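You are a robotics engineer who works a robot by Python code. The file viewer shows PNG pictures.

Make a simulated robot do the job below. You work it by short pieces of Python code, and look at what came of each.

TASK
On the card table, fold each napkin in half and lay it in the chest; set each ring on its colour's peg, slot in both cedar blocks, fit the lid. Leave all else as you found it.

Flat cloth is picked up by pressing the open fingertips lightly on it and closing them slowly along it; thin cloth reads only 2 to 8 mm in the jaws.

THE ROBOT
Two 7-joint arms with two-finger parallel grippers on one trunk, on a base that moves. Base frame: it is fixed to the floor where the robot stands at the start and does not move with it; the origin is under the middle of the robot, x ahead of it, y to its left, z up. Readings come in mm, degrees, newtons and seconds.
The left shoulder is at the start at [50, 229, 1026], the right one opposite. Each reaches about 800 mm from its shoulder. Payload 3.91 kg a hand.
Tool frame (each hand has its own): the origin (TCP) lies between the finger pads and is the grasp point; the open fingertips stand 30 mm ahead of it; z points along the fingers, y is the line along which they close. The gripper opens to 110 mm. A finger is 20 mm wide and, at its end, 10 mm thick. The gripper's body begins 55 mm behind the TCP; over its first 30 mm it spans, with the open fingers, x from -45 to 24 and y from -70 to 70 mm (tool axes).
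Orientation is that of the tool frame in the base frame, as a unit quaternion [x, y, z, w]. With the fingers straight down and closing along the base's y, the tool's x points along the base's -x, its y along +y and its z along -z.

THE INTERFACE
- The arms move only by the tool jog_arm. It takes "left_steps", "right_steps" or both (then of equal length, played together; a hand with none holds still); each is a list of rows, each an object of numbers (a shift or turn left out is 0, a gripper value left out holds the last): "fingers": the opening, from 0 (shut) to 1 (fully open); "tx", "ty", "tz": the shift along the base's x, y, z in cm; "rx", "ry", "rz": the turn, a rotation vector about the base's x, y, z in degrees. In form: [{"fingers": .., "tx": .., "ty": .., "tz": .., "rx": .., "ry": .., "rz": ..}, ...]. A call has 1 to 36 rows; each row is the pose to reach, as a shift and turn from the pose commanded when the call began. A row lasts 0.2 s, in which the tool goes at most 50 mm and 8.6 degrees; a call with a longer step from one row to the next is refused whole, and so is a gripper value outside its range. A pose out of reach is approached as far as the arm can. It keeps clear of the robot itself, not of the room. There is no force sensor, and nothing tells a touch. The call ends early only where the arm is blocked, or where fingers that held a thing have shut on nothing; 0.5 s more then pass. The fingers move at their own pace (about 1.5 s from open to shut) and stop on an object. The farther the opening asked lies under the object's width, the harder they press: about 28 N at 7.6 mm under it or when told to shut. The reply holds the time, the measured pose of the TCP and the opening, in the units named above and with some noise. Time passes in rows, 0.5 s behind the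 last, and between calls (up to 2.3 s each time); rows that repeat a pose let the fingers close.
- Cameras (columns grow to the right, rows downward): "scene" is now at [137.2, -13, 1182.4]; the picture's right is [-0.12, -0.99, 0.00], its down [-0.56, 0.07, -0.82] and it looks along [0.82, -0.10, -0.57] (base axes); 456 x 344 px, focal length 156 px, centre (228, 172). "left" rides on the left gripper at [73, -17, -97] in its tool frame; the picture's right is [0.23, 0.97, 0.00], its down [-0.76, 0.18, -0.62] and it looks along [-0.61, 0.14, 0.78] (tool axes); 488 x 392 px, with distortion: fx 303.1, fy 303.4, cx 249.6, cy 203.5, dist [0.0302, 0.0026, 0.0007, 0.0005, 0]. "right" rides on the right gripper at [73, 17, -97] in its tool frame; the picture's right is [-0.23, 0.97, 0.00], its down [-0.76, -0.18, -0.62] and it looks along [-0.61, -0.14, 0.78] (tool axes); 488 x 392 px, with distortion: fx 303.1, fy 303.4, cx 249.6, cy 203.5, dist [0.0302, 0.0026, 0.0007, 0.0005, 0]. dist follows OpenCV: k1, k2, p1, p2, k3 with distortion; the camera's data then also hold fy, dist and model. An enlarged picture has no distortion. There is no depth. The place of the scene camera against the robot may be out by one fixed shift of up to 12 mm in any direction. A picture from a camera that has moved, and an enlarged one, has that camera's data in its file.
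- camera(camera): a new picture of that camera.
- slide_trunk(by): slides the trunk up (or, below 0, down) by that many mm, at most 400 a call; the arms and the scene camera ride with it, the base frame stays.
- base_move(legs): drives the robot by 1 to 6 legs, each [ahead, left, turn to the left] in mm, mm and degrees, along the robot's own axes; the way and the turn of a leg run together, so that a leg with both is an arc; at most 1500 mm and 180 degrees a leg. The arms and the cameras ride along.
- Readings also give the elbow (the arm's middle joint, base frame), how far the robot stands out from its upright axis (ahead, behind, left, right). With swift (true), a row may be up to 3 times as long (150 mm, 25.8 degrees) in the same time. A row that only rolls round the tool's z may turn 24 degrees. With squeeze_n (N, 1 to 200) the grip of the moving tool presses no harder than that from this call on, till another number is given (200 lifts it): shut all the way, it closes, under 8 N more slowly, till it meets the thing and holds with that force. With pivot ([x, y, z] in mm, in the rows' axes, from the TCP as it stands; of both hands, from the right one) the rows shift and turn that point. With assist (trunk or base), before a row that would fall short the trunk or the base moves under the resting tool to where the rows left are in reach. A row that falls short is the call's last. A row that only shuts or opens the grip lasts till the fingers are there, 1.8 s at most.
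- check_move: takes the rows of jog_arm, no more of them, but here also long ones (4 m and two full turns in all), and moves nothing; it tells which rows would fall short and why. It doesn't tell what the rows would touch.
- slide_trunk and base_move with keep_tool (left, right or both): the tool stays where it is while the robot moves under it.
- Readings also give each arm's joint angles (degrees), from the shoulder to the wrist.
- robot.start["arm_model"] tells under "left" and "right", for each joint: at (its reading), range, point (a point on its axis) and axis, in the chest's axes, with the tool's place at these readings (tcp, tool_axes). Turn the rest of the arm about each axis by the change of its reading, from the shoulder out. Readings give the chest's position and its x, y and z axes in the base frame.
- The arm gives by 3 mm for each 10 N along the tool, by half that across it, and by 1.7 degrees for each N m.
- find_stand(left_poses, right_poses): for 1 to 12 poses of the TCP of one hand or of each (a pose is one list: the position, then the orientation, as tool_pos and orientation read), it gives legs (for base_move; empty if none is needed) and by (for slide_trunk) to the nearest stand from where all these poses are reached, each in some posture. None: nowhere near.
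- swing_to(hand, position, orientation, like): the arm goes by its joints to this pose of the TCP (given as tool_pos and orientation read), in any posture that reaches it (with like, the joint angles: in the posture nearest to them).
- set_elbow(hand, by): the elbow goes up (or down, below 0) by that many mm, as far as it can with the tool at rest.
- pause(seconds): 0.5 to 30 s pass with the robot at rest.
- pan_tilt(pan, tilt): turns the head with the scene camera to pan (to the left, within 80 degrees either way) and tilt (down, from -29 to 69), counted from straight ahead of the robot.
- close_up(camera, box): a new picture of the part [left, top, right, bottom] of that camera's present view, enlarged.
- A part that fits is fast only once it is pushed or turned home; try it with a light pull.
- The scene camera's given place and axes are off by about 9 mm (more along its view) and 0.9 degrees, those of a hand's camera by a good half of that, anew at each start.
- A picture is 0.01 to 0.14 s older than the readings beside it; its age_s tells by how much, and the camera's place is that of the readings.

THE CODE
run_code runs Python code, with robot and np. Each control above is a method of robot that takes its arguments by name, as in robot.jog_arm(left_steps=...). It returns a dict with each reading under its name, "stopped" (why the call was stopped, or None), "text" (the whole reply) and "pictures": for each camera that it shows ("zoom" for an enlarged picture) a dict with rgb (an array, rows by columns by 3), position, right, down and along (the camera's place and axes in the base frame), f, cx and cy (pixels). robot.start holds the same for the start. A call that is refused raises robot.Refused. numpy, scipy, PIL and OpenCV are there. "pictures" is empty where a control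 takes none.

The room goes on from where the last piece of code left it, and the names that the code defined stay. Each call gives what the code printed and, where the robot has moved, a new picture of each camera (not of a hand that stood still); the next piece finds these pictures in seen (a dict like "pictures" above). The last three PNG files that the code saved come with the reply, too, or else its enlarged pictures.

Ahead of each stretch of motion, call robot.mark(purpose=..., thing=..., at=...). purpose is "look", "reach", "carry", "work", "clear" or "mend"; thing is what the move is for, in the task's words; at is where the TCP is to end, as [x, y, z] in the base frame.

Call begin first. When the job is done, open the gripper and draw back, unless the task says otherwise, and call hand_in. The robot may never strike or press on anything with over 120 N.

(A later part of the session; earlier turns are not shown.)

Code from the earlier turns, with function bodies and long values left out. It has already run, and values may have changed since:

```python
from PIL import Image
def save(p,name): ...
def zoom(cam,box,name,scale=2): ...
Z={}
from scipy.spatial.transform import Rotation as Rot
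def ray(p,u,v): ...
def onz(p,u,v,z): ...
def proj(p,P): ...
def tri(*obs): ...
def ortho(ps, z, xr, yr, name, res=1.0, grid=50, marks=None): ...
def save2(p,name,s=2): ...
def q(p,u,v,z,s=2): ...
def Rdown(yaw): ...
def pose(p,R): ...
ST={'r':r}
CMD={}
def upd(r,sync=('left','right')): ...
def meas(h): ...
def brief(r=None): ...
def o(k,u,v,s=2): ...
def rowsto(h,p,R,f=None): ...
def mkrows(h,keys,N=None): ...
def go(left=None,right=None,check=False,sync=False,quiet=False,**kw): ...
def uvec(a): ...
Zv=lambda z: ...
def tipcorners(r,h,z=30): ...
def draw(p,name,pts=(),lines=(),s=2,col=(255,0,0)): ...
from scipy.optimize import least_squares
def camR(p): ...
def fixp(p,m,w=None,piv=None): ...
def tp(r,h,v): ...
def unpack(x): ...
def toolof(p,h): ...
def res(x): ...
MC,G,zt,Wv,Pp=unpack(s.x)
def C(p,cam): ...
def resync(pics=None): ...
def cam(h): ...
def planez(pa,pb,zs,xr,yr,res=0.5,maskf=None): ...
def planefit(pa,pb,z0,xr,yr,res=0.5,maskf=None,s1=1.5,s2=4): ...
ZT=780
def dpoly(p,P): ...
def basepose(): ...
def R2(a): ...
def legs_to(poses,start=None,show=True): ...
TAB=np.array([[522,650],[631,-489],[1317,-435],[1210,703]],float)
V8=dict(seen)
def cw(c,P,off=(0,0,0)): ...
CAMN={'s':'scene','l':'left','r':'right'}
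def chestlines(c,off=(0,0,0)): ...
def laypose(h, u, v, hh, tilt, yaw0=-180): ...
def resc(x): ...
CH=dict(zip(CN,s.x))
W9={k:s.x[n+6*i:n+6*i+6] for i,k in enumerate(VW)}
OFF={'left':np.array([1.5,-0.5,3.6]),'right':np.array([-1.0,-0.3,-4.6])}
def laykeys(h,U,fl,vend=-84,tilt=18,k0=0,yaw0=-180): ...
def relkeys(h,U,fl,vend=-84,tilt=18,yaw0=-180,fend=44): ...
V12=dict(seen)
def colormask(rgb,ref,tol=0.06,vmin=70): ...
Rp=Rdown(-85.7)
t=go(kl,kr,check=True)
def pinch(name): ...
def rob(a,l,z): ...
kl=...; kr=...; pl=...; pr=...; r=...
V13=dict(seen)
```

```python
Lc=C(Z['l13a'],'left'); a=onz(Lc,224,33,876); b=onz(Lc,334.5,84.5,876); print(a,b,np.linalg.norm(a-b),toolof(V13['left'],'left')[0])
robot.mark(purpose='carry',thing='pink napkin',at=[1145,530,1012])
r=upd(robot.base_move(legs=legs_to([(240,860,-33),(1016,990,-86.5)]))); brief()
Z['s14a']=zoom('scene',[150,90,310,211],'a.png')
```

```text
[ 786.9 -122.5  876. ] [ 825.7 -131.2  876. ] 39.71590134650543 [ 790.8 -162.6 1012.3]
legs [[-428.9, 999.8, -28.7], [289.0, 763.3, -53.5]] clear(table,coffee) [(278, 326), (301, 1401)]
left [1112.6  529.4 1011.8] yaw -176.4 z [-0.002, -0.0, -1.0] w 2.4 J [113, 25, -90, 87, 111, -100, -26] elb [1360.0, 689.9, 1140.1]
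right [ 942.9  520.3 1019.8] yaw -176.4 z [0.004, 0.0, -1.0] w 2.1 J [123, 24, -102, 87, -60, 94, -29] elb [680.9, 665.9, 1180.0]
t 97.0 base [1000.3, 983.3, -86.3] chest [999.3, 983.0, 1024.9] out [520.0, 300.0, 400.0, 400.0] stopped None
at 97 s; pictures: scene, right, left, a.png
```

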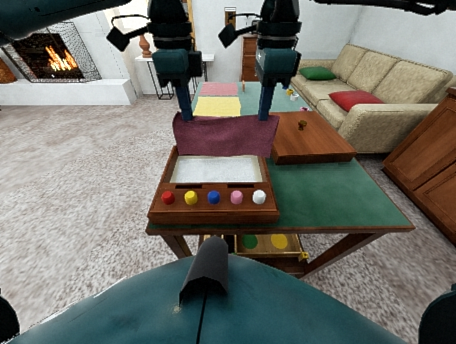

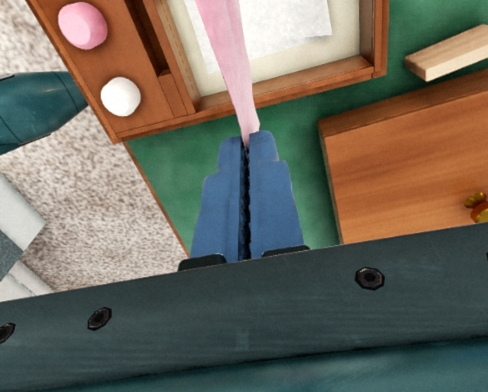

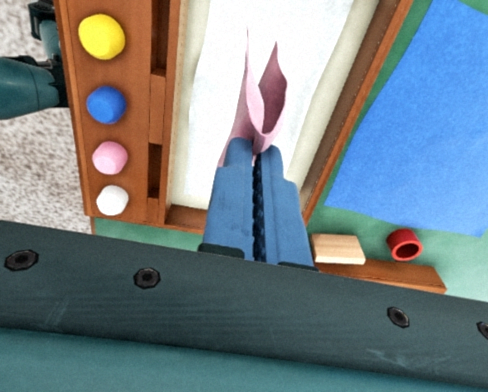

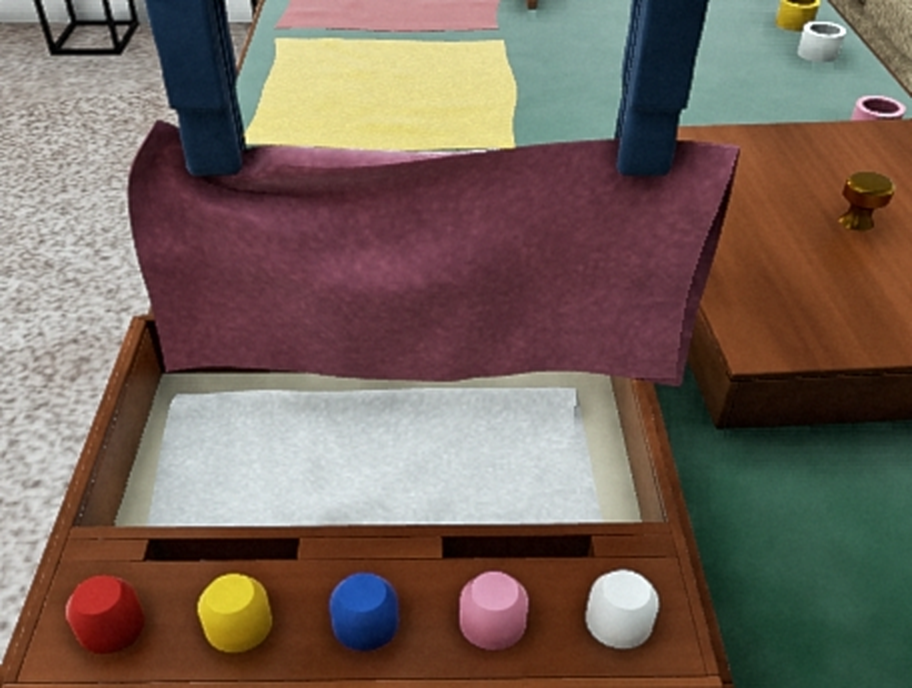

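```python
V14=dict(seen)
def Cw(p,h,w): return fixp(p,MC[h],w,toolof(p,h)[0])
draw(Cw(V14['left'],'left',W9['l8']),'a.png',lines=chestlines(CH),col=(0,255,255))
draw(Cw(V14['right'],'right',W9['r8']),'b.png',lines=chestlines(CH),col=(0,255,255))
def tochest(P,c=None):
    c=c or CH; return Rot.from_euler('z',-c['yaw'],degrees=True).apply(np.array(P)-[c['cx'],c['cy'],ZT])
def onvplane(p,u,v,P0,n):
    o_,d=ray(p,u,v); return o_+d*((P0-o_)@n)/(d@n)
S=C(Z['s14a'],'scene'); n=uvec(basepose()[2]); P0=CMD['left'][0]
print([tochest(onvplane(S,u/2,v/2,P0,n)) for u,v in[(159,121),(129,190),(166,370),(214,175),(645,175),(739,146),(683,385)]])
print(tochest(CMD['left'][0]+OFF['left']),tochest(CMD['right'][0]+OFF['right']))
```

```text
[array([ 74.8, -22.8, 225.7]), array([ 93.7, -23.1, 196.5]), array([ 99.6, -23.2, 101. ]), array([ 57.7, -22.5, 203.5]), array([-115.4,  -19.4,  205.3]), array([-150. ,  -18.8,  217.9]), array([-152.7,  -18.8,   94.8])]
[ 54.  -23.  235.4] [-118.4  -17.8  235.2]
at 97 s; pictures: a.png, b.png
```

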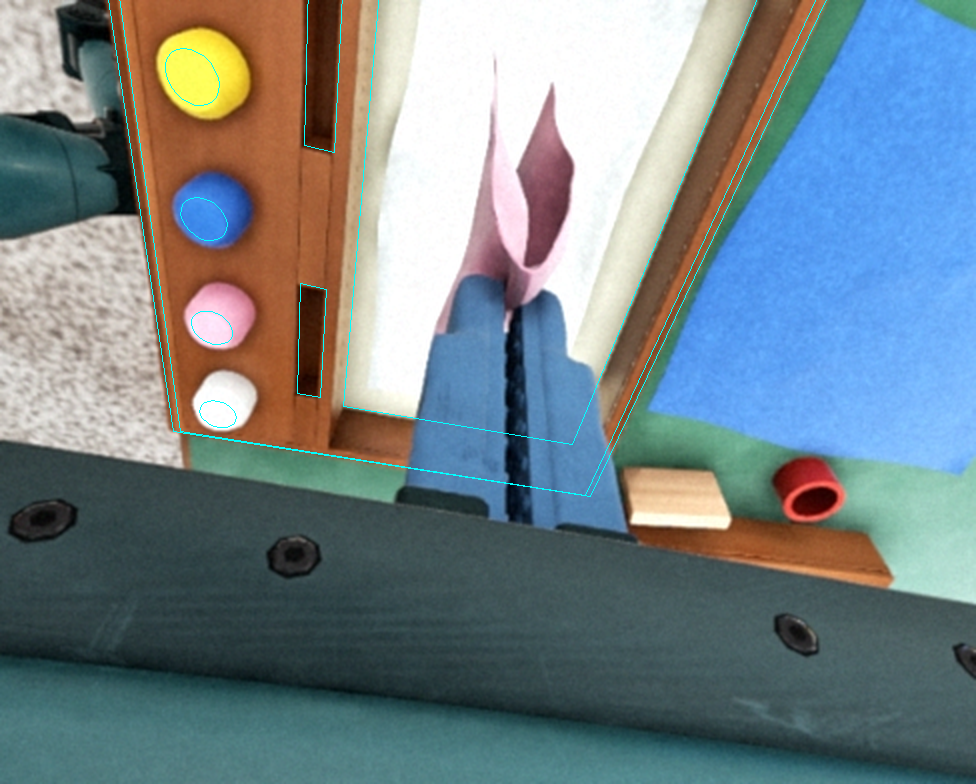

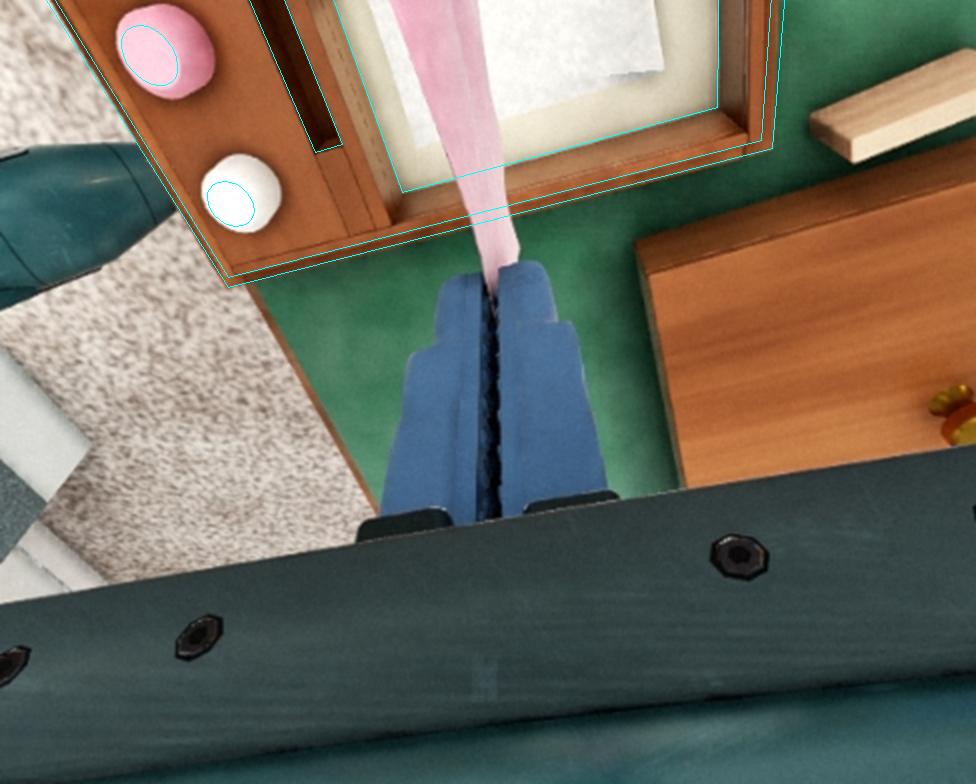

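```python
resync(V14)
UL,UR=85,-89
def fulllay(h,U,fl,vend=-84,tilt=18,yaw0=-180):
    k=[(4,*laypose(h,U,30,180,0,yaw0),None),(7,*laypose(h,U,33,fl+130,0,yaw0),None)]
    pts=[(9,30,112,0.),(11,9,92,.25),(13,-20,70,.5),(15,-50,44,.75),(17,vend+12,21,.95),(19,vend,4,1)]
    return k+[(kk,*laypose(h,U,v,fl+hh,tilt*t,yaw0),None) for kk,v,hh,t in pts]
kl=fulllay('left',UL,15,-85); kr=fulllay('right',UR,15,-85)
t=go(kl,kr,check=True)
if 'short' not in t:
    robot.mark(purpose='carry',thing='pink napkin',at=kl[-1][1].tolist())
    r=go(kl,kr)
    Z['s15a']=zoom('scene',[145,115,285,221],'a.png')
```

```text
check: every row is in reach
left [1148.6  460.1  824.2] yaw -175.2 z [-0.031, 0.307, -0.951] w 2.4 J [92, 17, -98, 58, 108, -98, -48] elb [1320.0, 651.1, 1032.0]
right [977.2 448.  832.3] yaw -175.3 z [-0.025, 0.307, -0.951] w 2.1 J [97, 6, -109, 50, -61, 94, -49] elb [781.9, 610.1, 1055.9]
t 101.6 base [1000.4, 983.4, -86.3] chest [999.1, 983.6, 1025.4] out [650.0, 300.0, 370.0, 310.0] stopped None
at 102 s; pictures: scene, right, left, a.png
```

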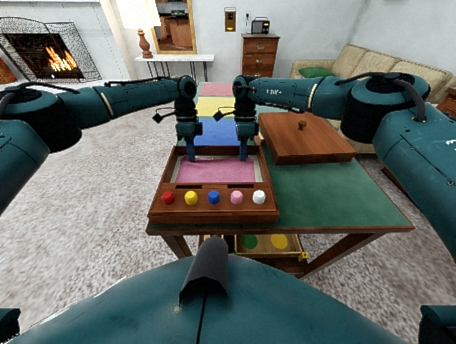

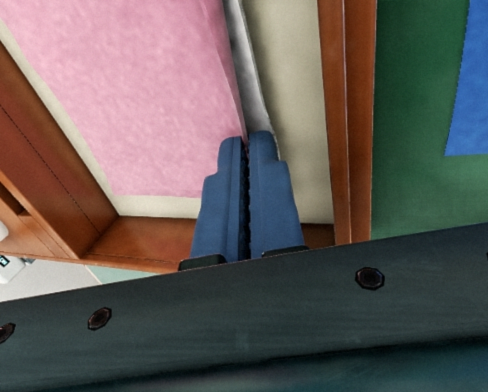

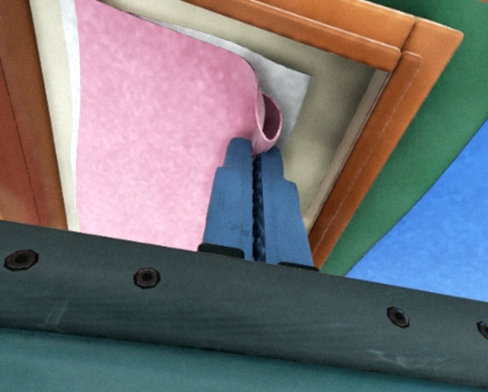

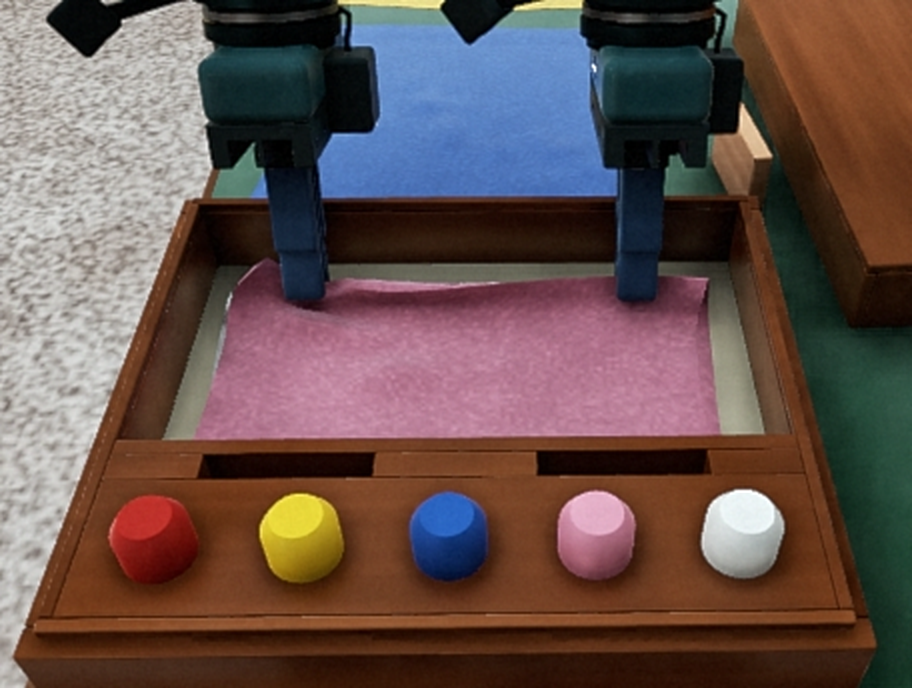

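```python
kl=relkeys('left',UL,15,-85); kr=relkeys('right',UR,15,-85)
kl[-1]=(10,*laypose('left',UL,-50,165,0),44); kr[-1]=(10,*laypose('right',UR+3,-50,165,0),44)
robot.mark(purpose='clear',thing='pink napkin',at=kl[-1][1].tolist())
r=go(kl,kr)
Z['s16a']=zoom('scene',[145,115,285,221],'a.png')
Z['r16a']=zoom('right',[100,0,380,225],'b.png')
Z['l16a']=zoom('left',[90,0,400,249],'c.png')
```

```text
left [1145.3  503.5  971.8] yaw -175.2 z [-0.004, -0.0, -1.0] w 43.9 J [109, 28, -93, 86, 107, -97, -30] elb [1378.1, 690.0, 1116.9]
right [976.8 491.8 979.7] yaw -175.2 z [-0.0, 0.004, -1.0] w 44.2 J [118, 17, -105, 79, -63, 90, -32] elb [719.2, 646.0, 1162.0]
t 109.0 base [1000.4, 983.4, -86.3] chest [999.3, 983.1, 1024.8] out [550.0, 300.0, 420.0, 370.0] stopped None
at 109 s; pictures: scene, right, left, a.png, b.png, c.png
```

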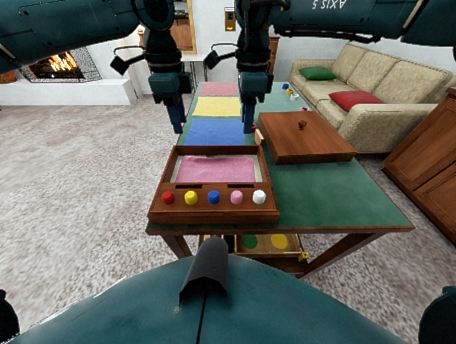

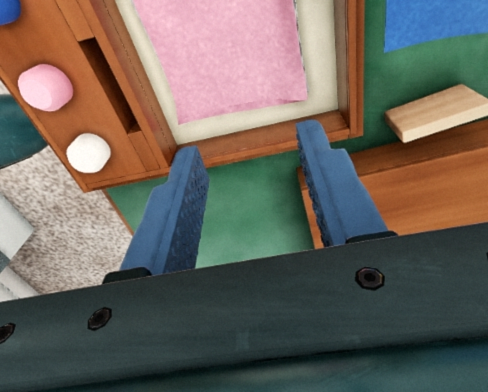

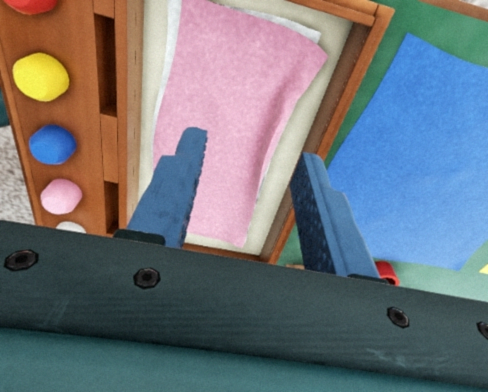

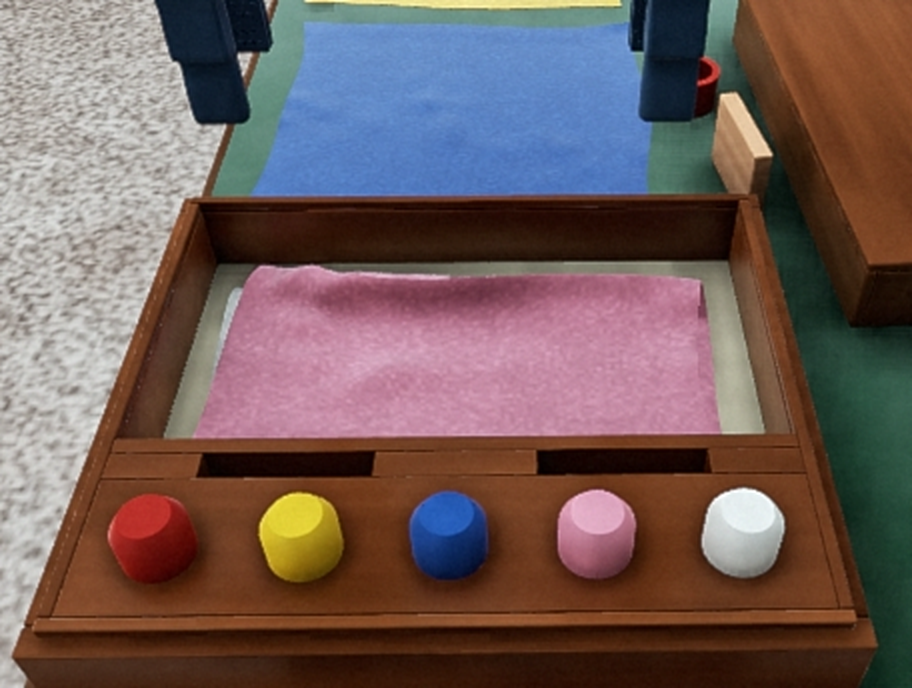

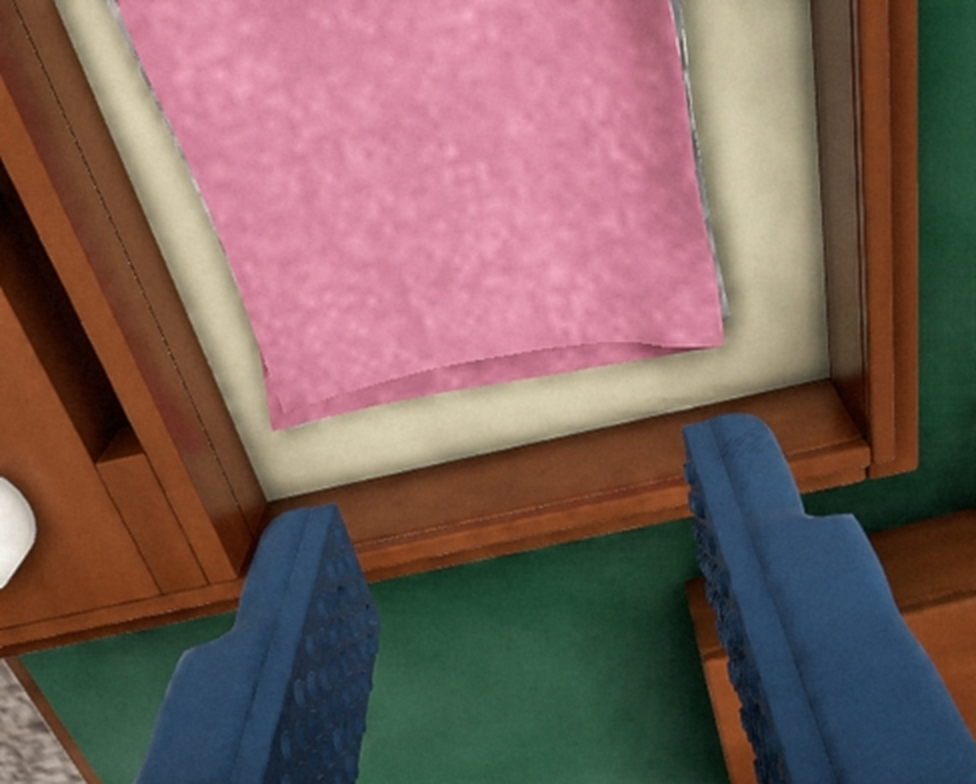

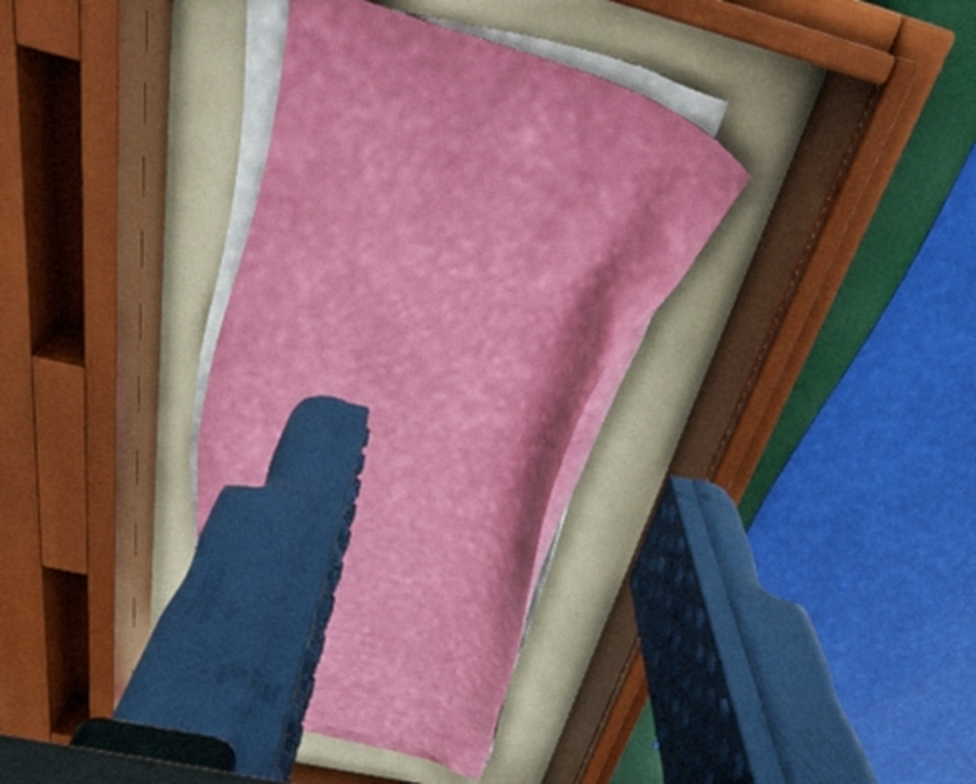

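```python
def oc(k,u,v,w=None):
    p,u,v=o(k,u,v); h=CAMN[k[0]]
    if w is None: w={'s':W9['s8'],'l':W9['l8'],'r':W9['r8']}[k[0]]
    return (fixp(p,MC[h],w,None if h=='scene' else toolof(p,h)[0]),u,v)
for a,b in[(('s16a',259,266),('l16a',750,177)),(('s16a',700,279),('r16a',723,345)),(('s16a',700,279),('l16a',477,780)),(('r16a',723,345),('l16a',477,780)),(('s16a',322,266),('l16a',650,320)),(('s11a',220,271),('l11a',655,85)),(('s11a',672,272),('r11a',753,389))]:
    X,e=tri(oc(*a),oc(*b)); print(a,b,tochest(X),e)
# arm model IK for planning
AM=robot.start['arm_model']
def fk(h,q):
    m=AM[h]; R=np.eye(3); t=np.zeros(3); pts=[]
    for i in range(7):
        ax=np.array(m['axis'][i]); pt=np.array(m['point'][i]); Ri=Rot.from_rotvec(ax/np.linalg.norm(ax)*np.radians(q[i]-m['at'][i])).as_matrix()
        pts.append(R@pt+t); t=R@(pt-Ri@pt)+t; R=R@Ri
    return R@np.array(m['tcp'])+t,R@np.array(m['tool_axes']).T,np.array(pts)
def ik(h,p,R,b,q0=None,cz=1025):
    Rb=Rot.from_euler('z',b[2],degrees=True); pc=Rb.inv().apply(np.array(p)-[b[0],b[1],cz]); Rc=(Rb.inv()*R).as_matrix()
    q0=np.array(ST['r'][h+'_joint angles']) if q0 is None else q0; rg=np.array(AM[h]['range'])
    def f(q):
        t,M,_=fk(h,q); return np.r_[t-pc,Rot.from_matrix(M@Rc.T).as_rotvec(degrees=True)*5,(q-q0)*0.02]
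    s=least_squares(f,np.clip(q0,rg[:,0]+1.1,rg[:,1]-1.1),bounds=(rg[:,0]+1,rg[:,1]-1))
    return s.x,round(float(np.linalg.norm(s.fun[:6])),1)
def laypose2(h,u,v,hh,tilt): return laypose(h,u,v,hh,tilt)
for b in[(1535,440,184.7),(1535,480,184.7),(1525,520,195),(1520,560,200)]:
    print(b,round(dpoly(np.array(b[:2]),TAB)))
    for h,U,pp in(('left',86,(1102,170,806)),('right',-87,(1088,340,814))):
        q,e=ik(h,pp,Rdown(94.7),b); s=' %s pinch %s %.0f'%(h,np.round(q).astype(int).tolist(),e)
        for v,hh,tl in((33,150,0),(-85,25,18),(-112,150,0),(3,25,-12)):
            q,e=ik(h,*laypose(h,U,v,hh,tl),b,q); s+=' | el%d j7 %d e%.0f'%(q[3],q[6],e)
        print(s)
```

```text
('s16a', 259, 266) ('l16a', 750, 177) [ 114.8 -109.7   20.1] [1.5, 1.5]
('s16a', 700, 279) ('r16a', 723, 345) [-123.7  -94.7   20.6] [0.4, 0.4]
('s16a', 700, 279) ('l16a', 477, 780) [-123.1  -92.3   23.2] [0.5, 0.5]
('r16a', 723, 345) ('l16a', 477, 780) [-123.   -93.5   23.8] [1.0, 1.0]
('s16a', 322, 266) ('l16a', 650, 320) [ 76.5 -93.7  33.5] [1.4, 1.4]
('s11a', 220, 271) ('l11a', 655, 85) [128.8 -98.7  14.1] [1.7, 1.7]
('s11a', 672, 272) ('r11a', 753, 389) [-118.2  -97.2   17.7] [0.2, 0.2]
(1535, 440, 184.7) 299
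 left pinch [96, 51, -103, 105, 92, -81, -37] 0 | el63 j7 79 e0 | el105 j7 86 e0 | el95 j7 82 e0 | el63 j7 83 e0
 right pinch [103, -1, -111, 78, -72, 72, -17] 0 | el70 j7 -139 e0 | el57 j7 -126 e0 | el57 j7 -130 e0 | el76 j7 -138 e0
(1535, 480, 184.7) 303
 left pinch [96, 56, -103, 103, 92, -81, -43] 0 | el73 j7 80 e0 | el110 j7 83 e0 | el100 j7 79 e0 | el74 j7 83 e0
 right pinch [102, -8, -111, 69, -70, 74, -18] 0 | el67 j7 -136 e0 | el46 j7 -128 e0 | el48 j7 -131 e0 | el74 j7 -135 e0
(1525, 520, 195) 296
 left pinch [95, 45, -102, 93, 93, -81, -53] 0 | el73 j7 73 e0 | el106 j7 72 e0 | el97 j7 70 e0 | el74 j7 77 e0
 right pinch [103, -1, -112, 75, -71, 73, -9] 0 | el80 j7 -125 e0 | el59 j7 -117 e0 | el61 j7 -119 e0 | el87 j7 -124 e0
(1520, 560, 200) 295
 left pinch [94, 40, -102, 85, 94, -81, -61] 0 | el77 j7 69 e0 | el104 j7 63 e0 | el97 j7 63 e0 | el78 j7 73 e0
 right pinch [103, -2, -113, 71, -70, 73, -7] 0 | el83 j7 -119 e0 | el58 j7 -114 e0 | el61 j7 -115 e0 | el90 j7 -118 e0
at 109 s; pictures: none, as the robot has not moved
```

```python
legs=legs_to([(1450,920,-128),(1540,490,-171)])
robot.mark(purpose='reach',thing='blue napkin',at=[1102,170,806])
r=upd(robot.base_move(legs=legs)); brief(); print(round(dpoly(basepose()[:2],TAB)))
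```

```text
legs [[-74.4, 459.3, -41.7], [144.1, 426.1, -43.0]] clear(table,coffee) [(289, 1538), (309, 1306)]
left [1193.6  495.3  971.7] yaw 167.1 z [-0.004, 0.0, -1.0] w 43.9 J [109, 28, -93, 86, 107, -97, -30] elb [1470.8, 603.0, 1117.2]
right [1029.3  534.9  979.8] yaw 167.1 z [0.0, 0.004, -1.0] w 44.2 J [118, 17, -105, 79, -63, 90, -32] elb [830.0, 760.0, 1162.1]
t 115.4 base [1198.2, 995.0, -103.8] chest [1200.0, 996.7, 1024.7] out [550.0, 300.0, 420.0, 370.0] stopped stopped in leg 1: the robot was blocked (the scanner: something stands in the base's way); the commanded pose is now the measured one
294
at 115 s; pictures: scene, right, left
```

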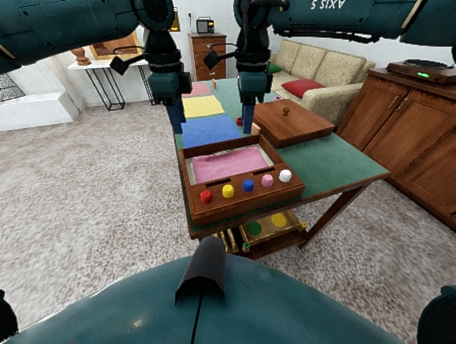

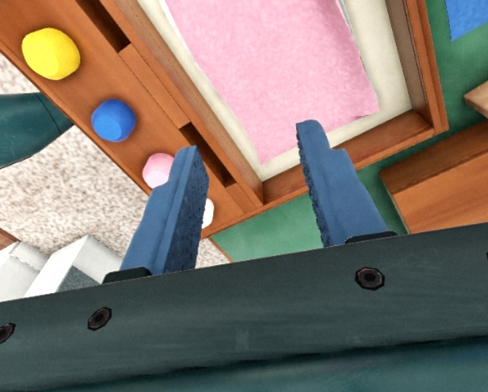

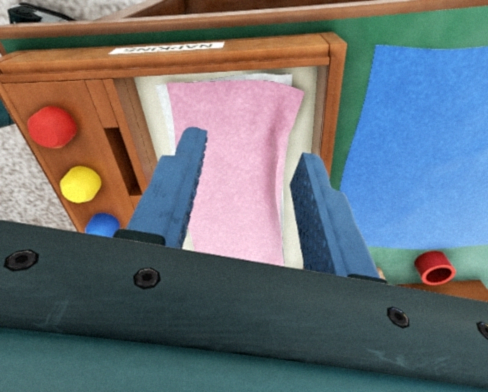

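```python
print(r['text'][:400])
V17=dict(seen)
Z['l17a']=zoom('left',[0,0,200,160],'b.png')
Z['s17a']=zoom('scene',[150,190,330,326],'c.png')
robot.mark(purpose='look',thing='what stands in the way of the base',at=[1194,495,972])
r=upd(robot.pan_tilt(pan=60,tilt=35),sync=())
P5=C(robot.camera(camera='scene')['pictures']['scene'],'scene'); save2(P5,'a.png')
```

```text
time: 115.4
left_tool_pos: [1193.6, 495.3, 971.7]
left_orientation: [0.994, -0.112, -0.002, 0.0]
left_grip_width: 43.9
left_joint angles: [109.2, 28.3, -92.7, 86.1, 106.7, -97.3, -30.4]
left_elbow: [1470.8, 603.0, 1117.2]
right_tool_pos: [1029.3, 534.9, 979.8]
right_orientation: [0.994, -0.112, 0.0, -0.002]
right_grip_width: 44.2
right_joint angles: [118.0, 17.1, -104.6, 79.3, -62.6, 89.9, -32.4]
at 117 s; pictures: scene, b.png, c.png, a.png
```

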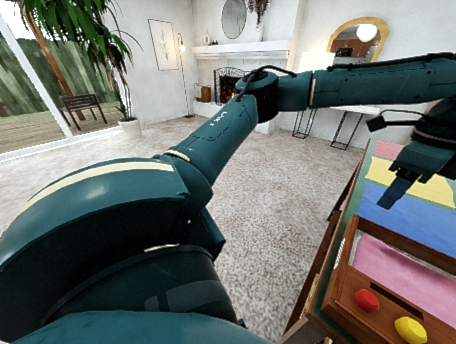

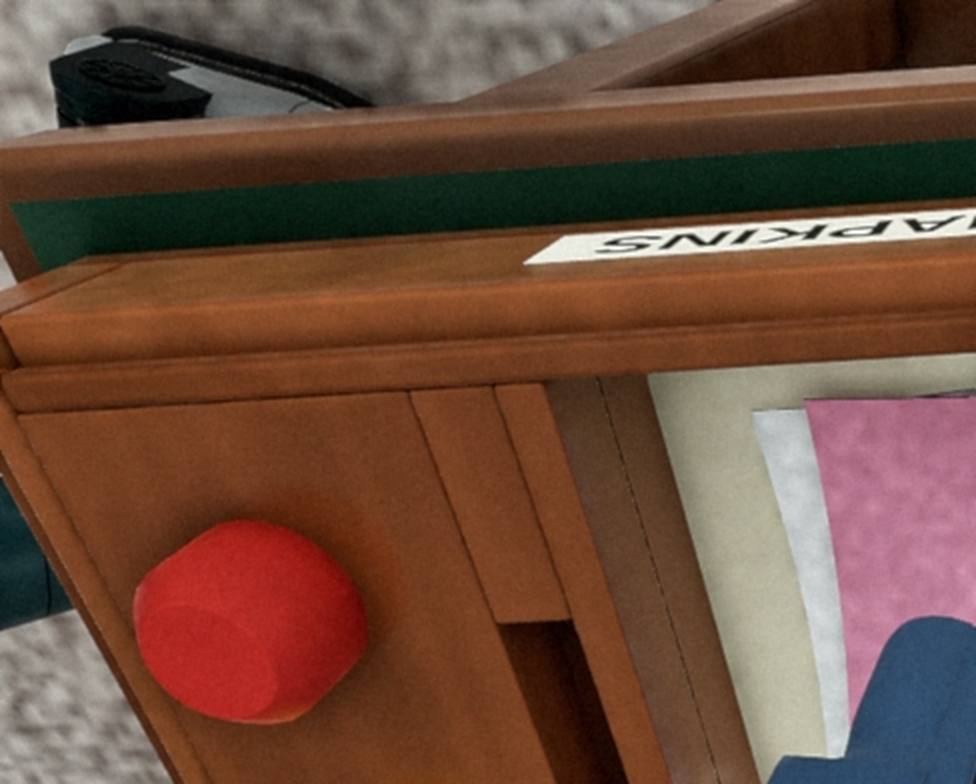

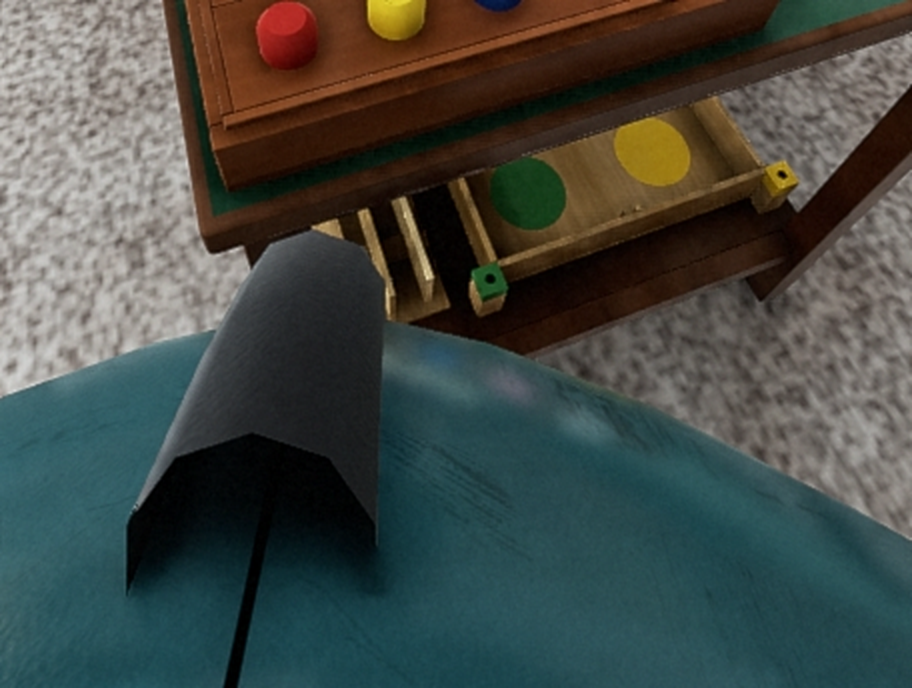

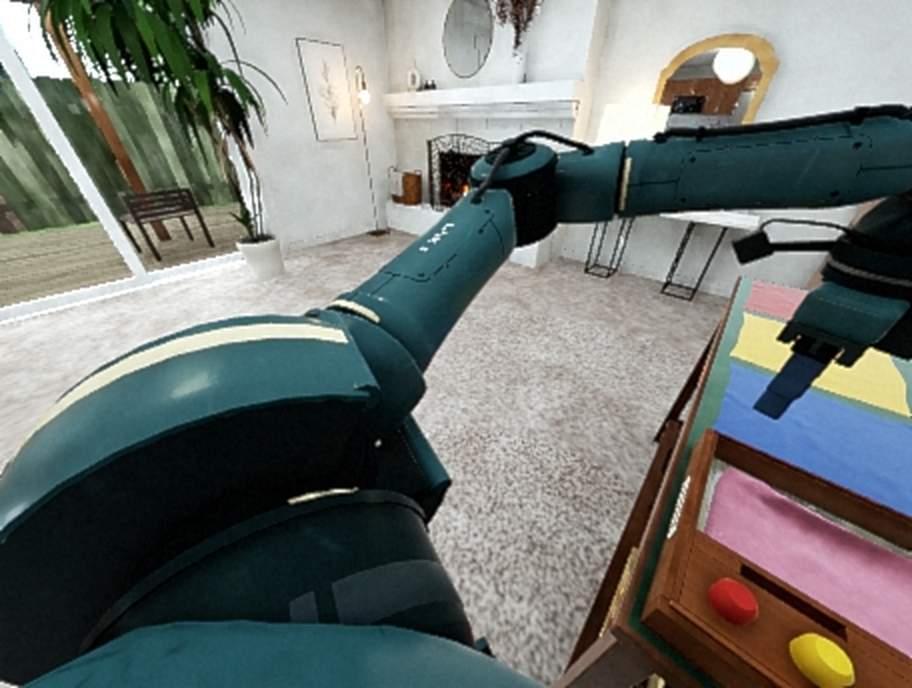

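```python
b=basepose()
def torob(P,b): return np.r_[R2(-b[2])@(np.array(P[:2])-b[:2]),P[2]]
Lq=Cw(Z['l17a'],'left',W9['l8'])
for z in(100,200,300): print(z,[torob(onz(Lq,u/2,v/2,z),b) for u,v in[(52,65),(120,28),(375,105)]])
print('table corner',onz(C(Z['s17a'],'scene'),102,120,780),onz(Lq,0,70,780),'leg foot',onz(C(Z['s17a'],'scene'),382,151,0))
ortho([P5,C(V17['scene'],'scene'),C(V8['scene'],'scene')],0,(700,2300),(0,1600),'a.png',res=2,grid=200)
ortho([P5],0,(700,2300),(0,1600),'b.png',res=2,grid=200)
Z['l17b']=zoom('left',[0,0,90,72],'c.png')
```

```text
100 [array([-122. ,  -84.3,  100. ]), array([-82.8, -55.8, 100. ]), array([ 48.6, -57.9, 100. ])]
200 [array([-61.6, -56.4, 200. ]), array([-26.5, -30.8, 200. ]), array([ 91.5, -32.7, 200. ])]
300 [array([ -1.3, -28.4, 300. ]), array([ 29.8,  -5.8, 300. ]), array([134.3,  -7.4, 300. ])]
table corner [1215.7  709.7  780. ] [1221.8  705.2  780. ] leg foot [576.6 638.6   0. ]
at 117 s; pictures: a.png, b.png, c.png
```

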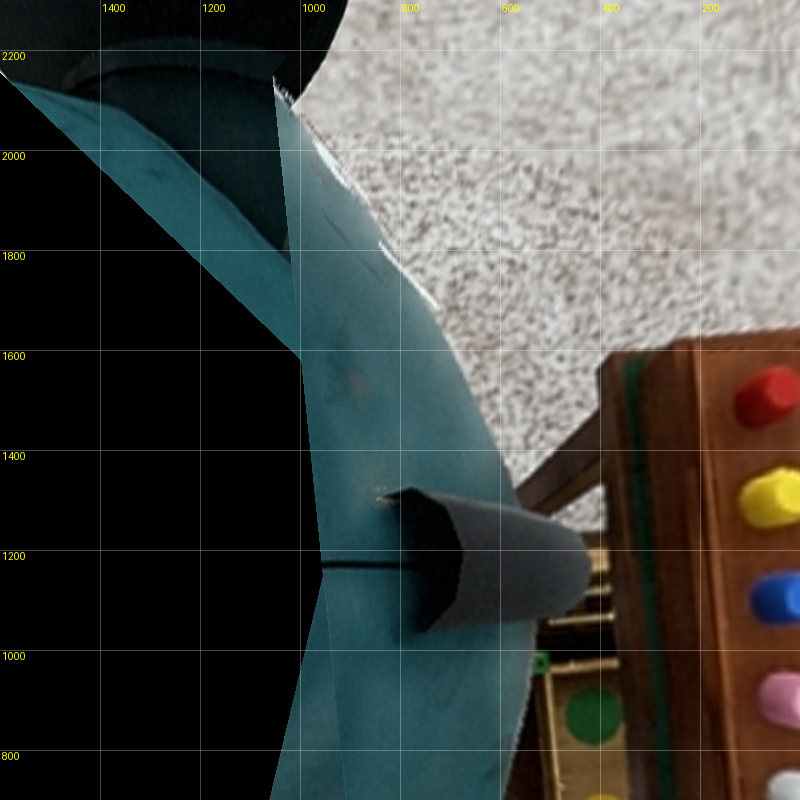

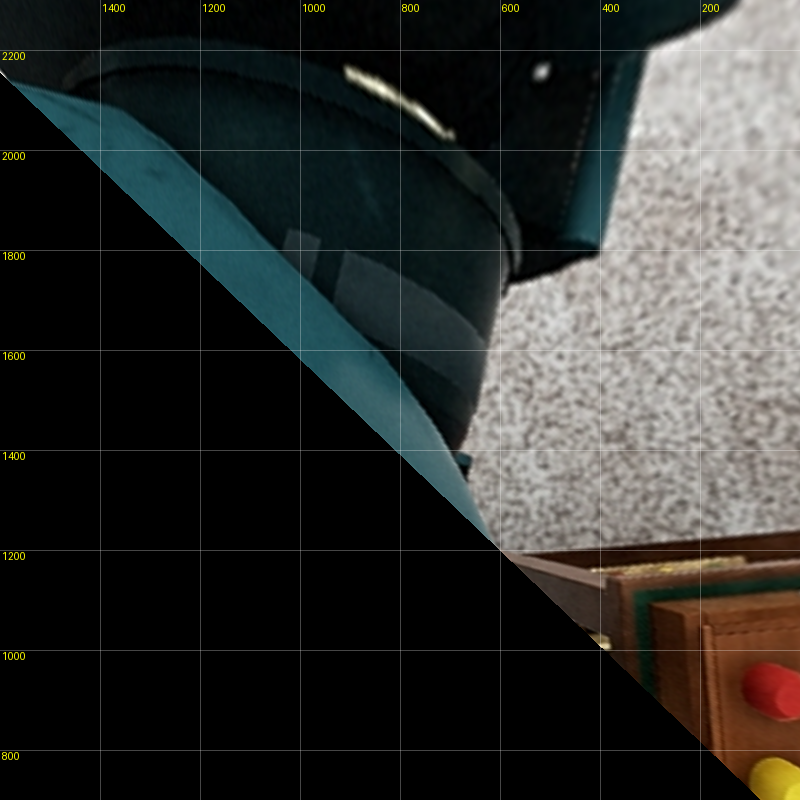

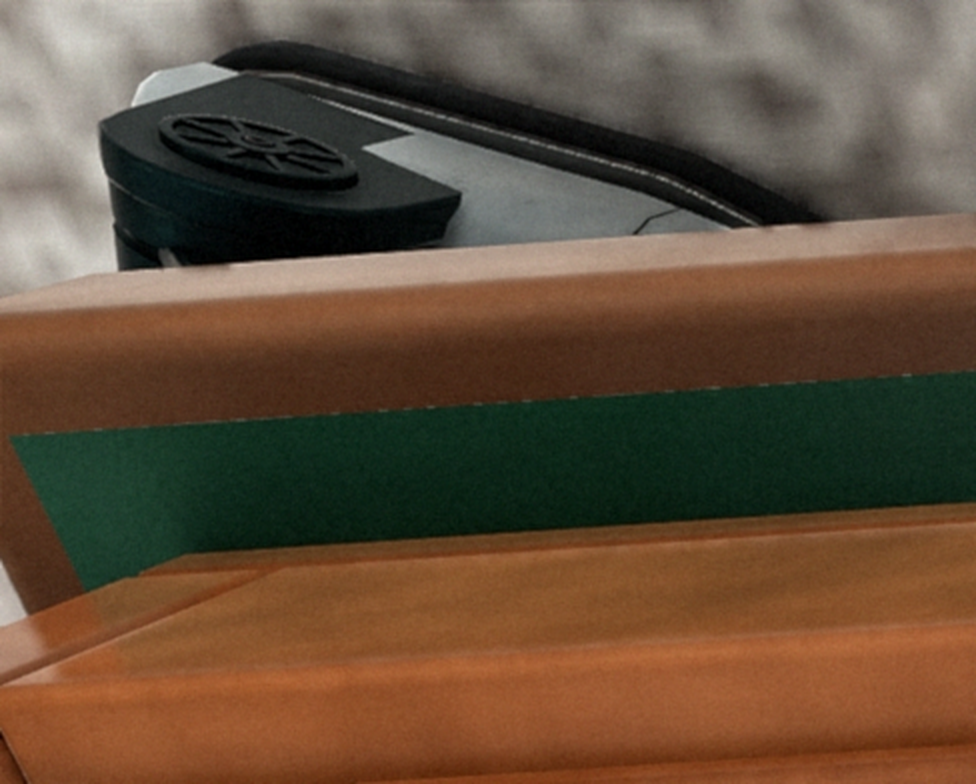

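```python
TAB=np.array([[522,650],[631,-489],[1320,-433],[1218,708]],float)
def fs(L=None,R=None):
    kw={}
    if L: kw['left_poses']=L
    if R: kw['right_poses']=R
    r=robot.find_stand(**kw)
    if r['legs'] is None: return None
    cur=basepose()
    for a,l,t in r['legs']:
        h=np.radians(t)/2; k=1 if abs(h)<1e-6 else np.sin(h)/h
        cur=np.r_[cur[:2]+R2(cur[2]+t/2)@np.array([a,l])*k,cur[2]+t]
    return np.round(cur).tolist(),round(dpoly(cur[:2],TAB)),r['legs'],r['by']
print('blue y',fs([pose((1102,170,806),Rdown(94.7))],[pose((1088,340,814),Rdown(94.7))]))
print('blue x',fs([pose((1180,262,806),Rdown(184.7))],[pose((1010,248,814),Rdown(184.7))]))
print('yellow',fs([pose((1125,-105,806),Rdown(94.7))],[pose((1111,65,814),Rdown(94.7))]))
for P in[(1900,1000,900),(2100,1000,900),(2100,500,900),(1900,200,900),(1100,250,810),(1100,100,810),(1100,0,810),(1100,-100,810)]:
    print(P,fs([pose(P,Rdown(184.7))]))
```

```text
blue y ([1528.0, 452.0, -164.0], 286, [[450.0, 450.0, 0.0], [0.0, 0.0, -60.0]], 0.0)
blue x ([1528.0, 452.0, -134.0], 286, [[450.0, 450.0, 0.0], [0.0, 0.0, -30.0]], 0.0)
yellow ([1547.0, 215.0, -164.0], 284, [[675.0, 525.0, 0.0], [0.0, 0.0, -60.0]], 0.0)
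(1900, 1000, 900) ([1218.0, 1069.0, -104.0], 361, [[-75.0, 0.0, 0.0]], 0.0)
(2100, 1000, 900) ([1436.0, 1015.0, -104.0], 377, [[-75.0, 225.0, 0.0]], 0.0)
(2100, 500, 900) ([1564.0, 906.0, -104.0], 399, [[0.0, 375.0, 0.0]], 0.0)
(1900, 200, 900) ([1528.0, 761.0, -104.0], 314, [[150.0, 375.0, 0.0]], 0.0)
(1100, 250, 810) ([1127.0, 1015.0, -164.0], 313, [[0.0, -75.0, 0.0], [0.0, 0.0, -60.0]], 0.0)
(1100, 100, 810) ([1528.0, 452.0, -164.0], 286, [[450.0, 450.0, 0.0], [0.0, 0.0, -60.0]], 0.0)
(1100, 0, 810) ([1528.0, 452.0, -164.0], 286, [[450.0, 450.0, 0.0], [0.0, 0.0, -60.0]], 0.0)
(1100, -100, 810) ([1528.0, 452.0, -194.0], 286, [[450.0, 450.0, 0.0], [0.0, 0.0, -90.0]], 0.0)
at 117 s; pictures: scene
```

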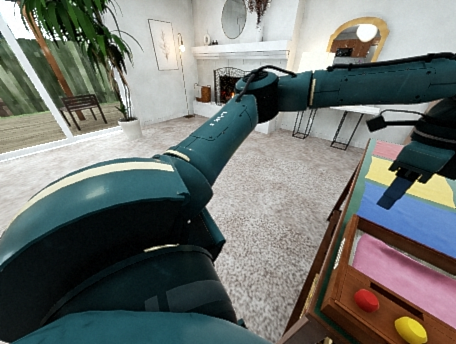

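```python
legs=legs_to([(1500,980,-130),(1548,490,-171)])
robot.mark(purpose='reach',thing='blue napkin',at=[1102,170,806])
r=upd(robot.pan_tilt(pan=0,tilt=46),sync=())
r=upd(robot.base_move(legs=legs)); brief(); print(round(dpoly(basepose()[:2],TAB)))
```

```text
legs [[-122.2, 277.3, -26.1], [203.8, 459.9, -41.0]] clear(table,coffee) [(289, 1599), (309, 1311)]
left [1083.1  301.3  971.5] yaw 100.0 z [0.001, 0.004, -1.0] w 43.9 J [109, 28, -93, 86, 107, -97, -30] elb [1289.8, 86.8, 1116.8]
right [1055.9  467.9  979.8] yaw 100.0 z [0.003, 0.0, -1.0] w 44.2 J [118, 17, -105, 79, -63, 90, -32] elb [1186.1, 738.1, 1162.0]
t 126.0 base [1547.9, 491.7, -171.1] chest [1547.9, 489.9, 1024.9] out [550.0, 300.0, 420.0, 370.0] stopped None
309
at 126 s; pictures: scene, right, left
```

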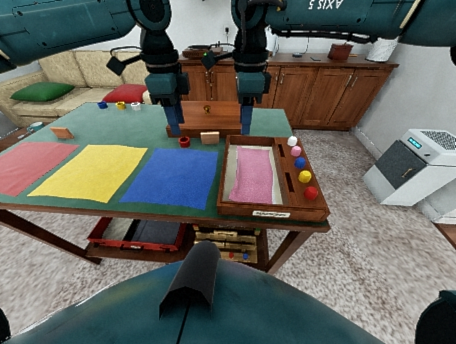

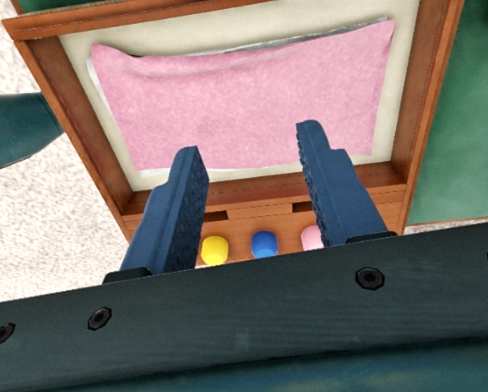

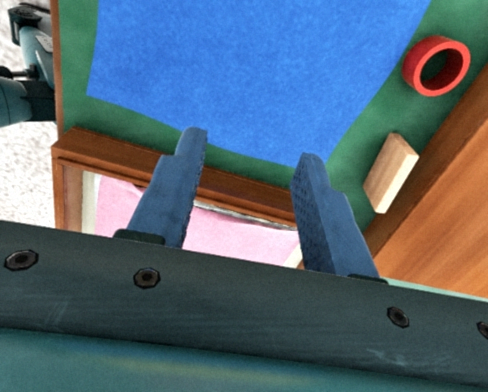

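```python
V18=dict(seen)
def rotw(w,a): Rz=Rot.from_euler('z',a,degrees=True); return np.r_[Rz.apply(w[:3]),Rz.apply(w[3:])]
WR={'left':rotw((W9['l8']+W9['l9'])/2,84.7),'right':rotw((W9['r8']+W9['r9'])/2,84.7),'scene':rotw(W9['s8'],84.7)}
def T(p,h,hd=None):
    hd=basepose()[2] if hd is None else hd
    return fixp(p,MC[h],rotw(WR[h],hd),None if h=='scene' else toolof(p,h)[0])
def setoff():
    for h in('left','right'): OFF[h]=rotw(WR[h],basepose()[2])[:3]
setoff(); print(OFF)
Z['s18a']=zoom('scene',[105,120,335,230],'x.png')
draw(T(Z['s18a'],'scene'),'a.png',lines=chestlines(CH),col=(0,255,255))
xr,yr=(900,1280),(80,460)
a=ortho(T(Z['s18a'],'scene'),780,xr,yr,None,res=0.75); b=ortho([T(V8['left'],'left',-84.7),T(V17['left'],'left',-103.8)],780,xr,yr,None,res=0.75)
c=ortho([T(V8['left'],'left',-84.7)],780,xr,yr,None,res=0.75); d=ortho([T(V18['left'],'left')],780,xr,yr,None,res=0.75)
Image.fromarray(np.vstack([np.hstack([a,b]),np.hstack([c,d])])).save('b.png')
draw(T(V18['right'],'right'),'c.png',lines=chestlines(CH),col=(0,255,255))
L8=T(Z['l8b'],'left',-84.7); print(onz(L8,272.5,27.5,780),onz(L8,365,334,780),onz(T(Z['r8b'],'right',-84.7),158,102,780),onz(T(V18['left'],'left'),87,95,780))
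S=T(Z['s18a'],'scene')
```

```text
{'left': array([-0.6, -1.6,  3.5]), 'right': array([-0.4,  1. , -4.5])}
[1216.4  384.1  780. ] [978.4 115.3 780. ] [966.6 373.5 780. ] [1213.4  386.   780. ]
at 126 s; pictures: a.png, b.png, c.png
```

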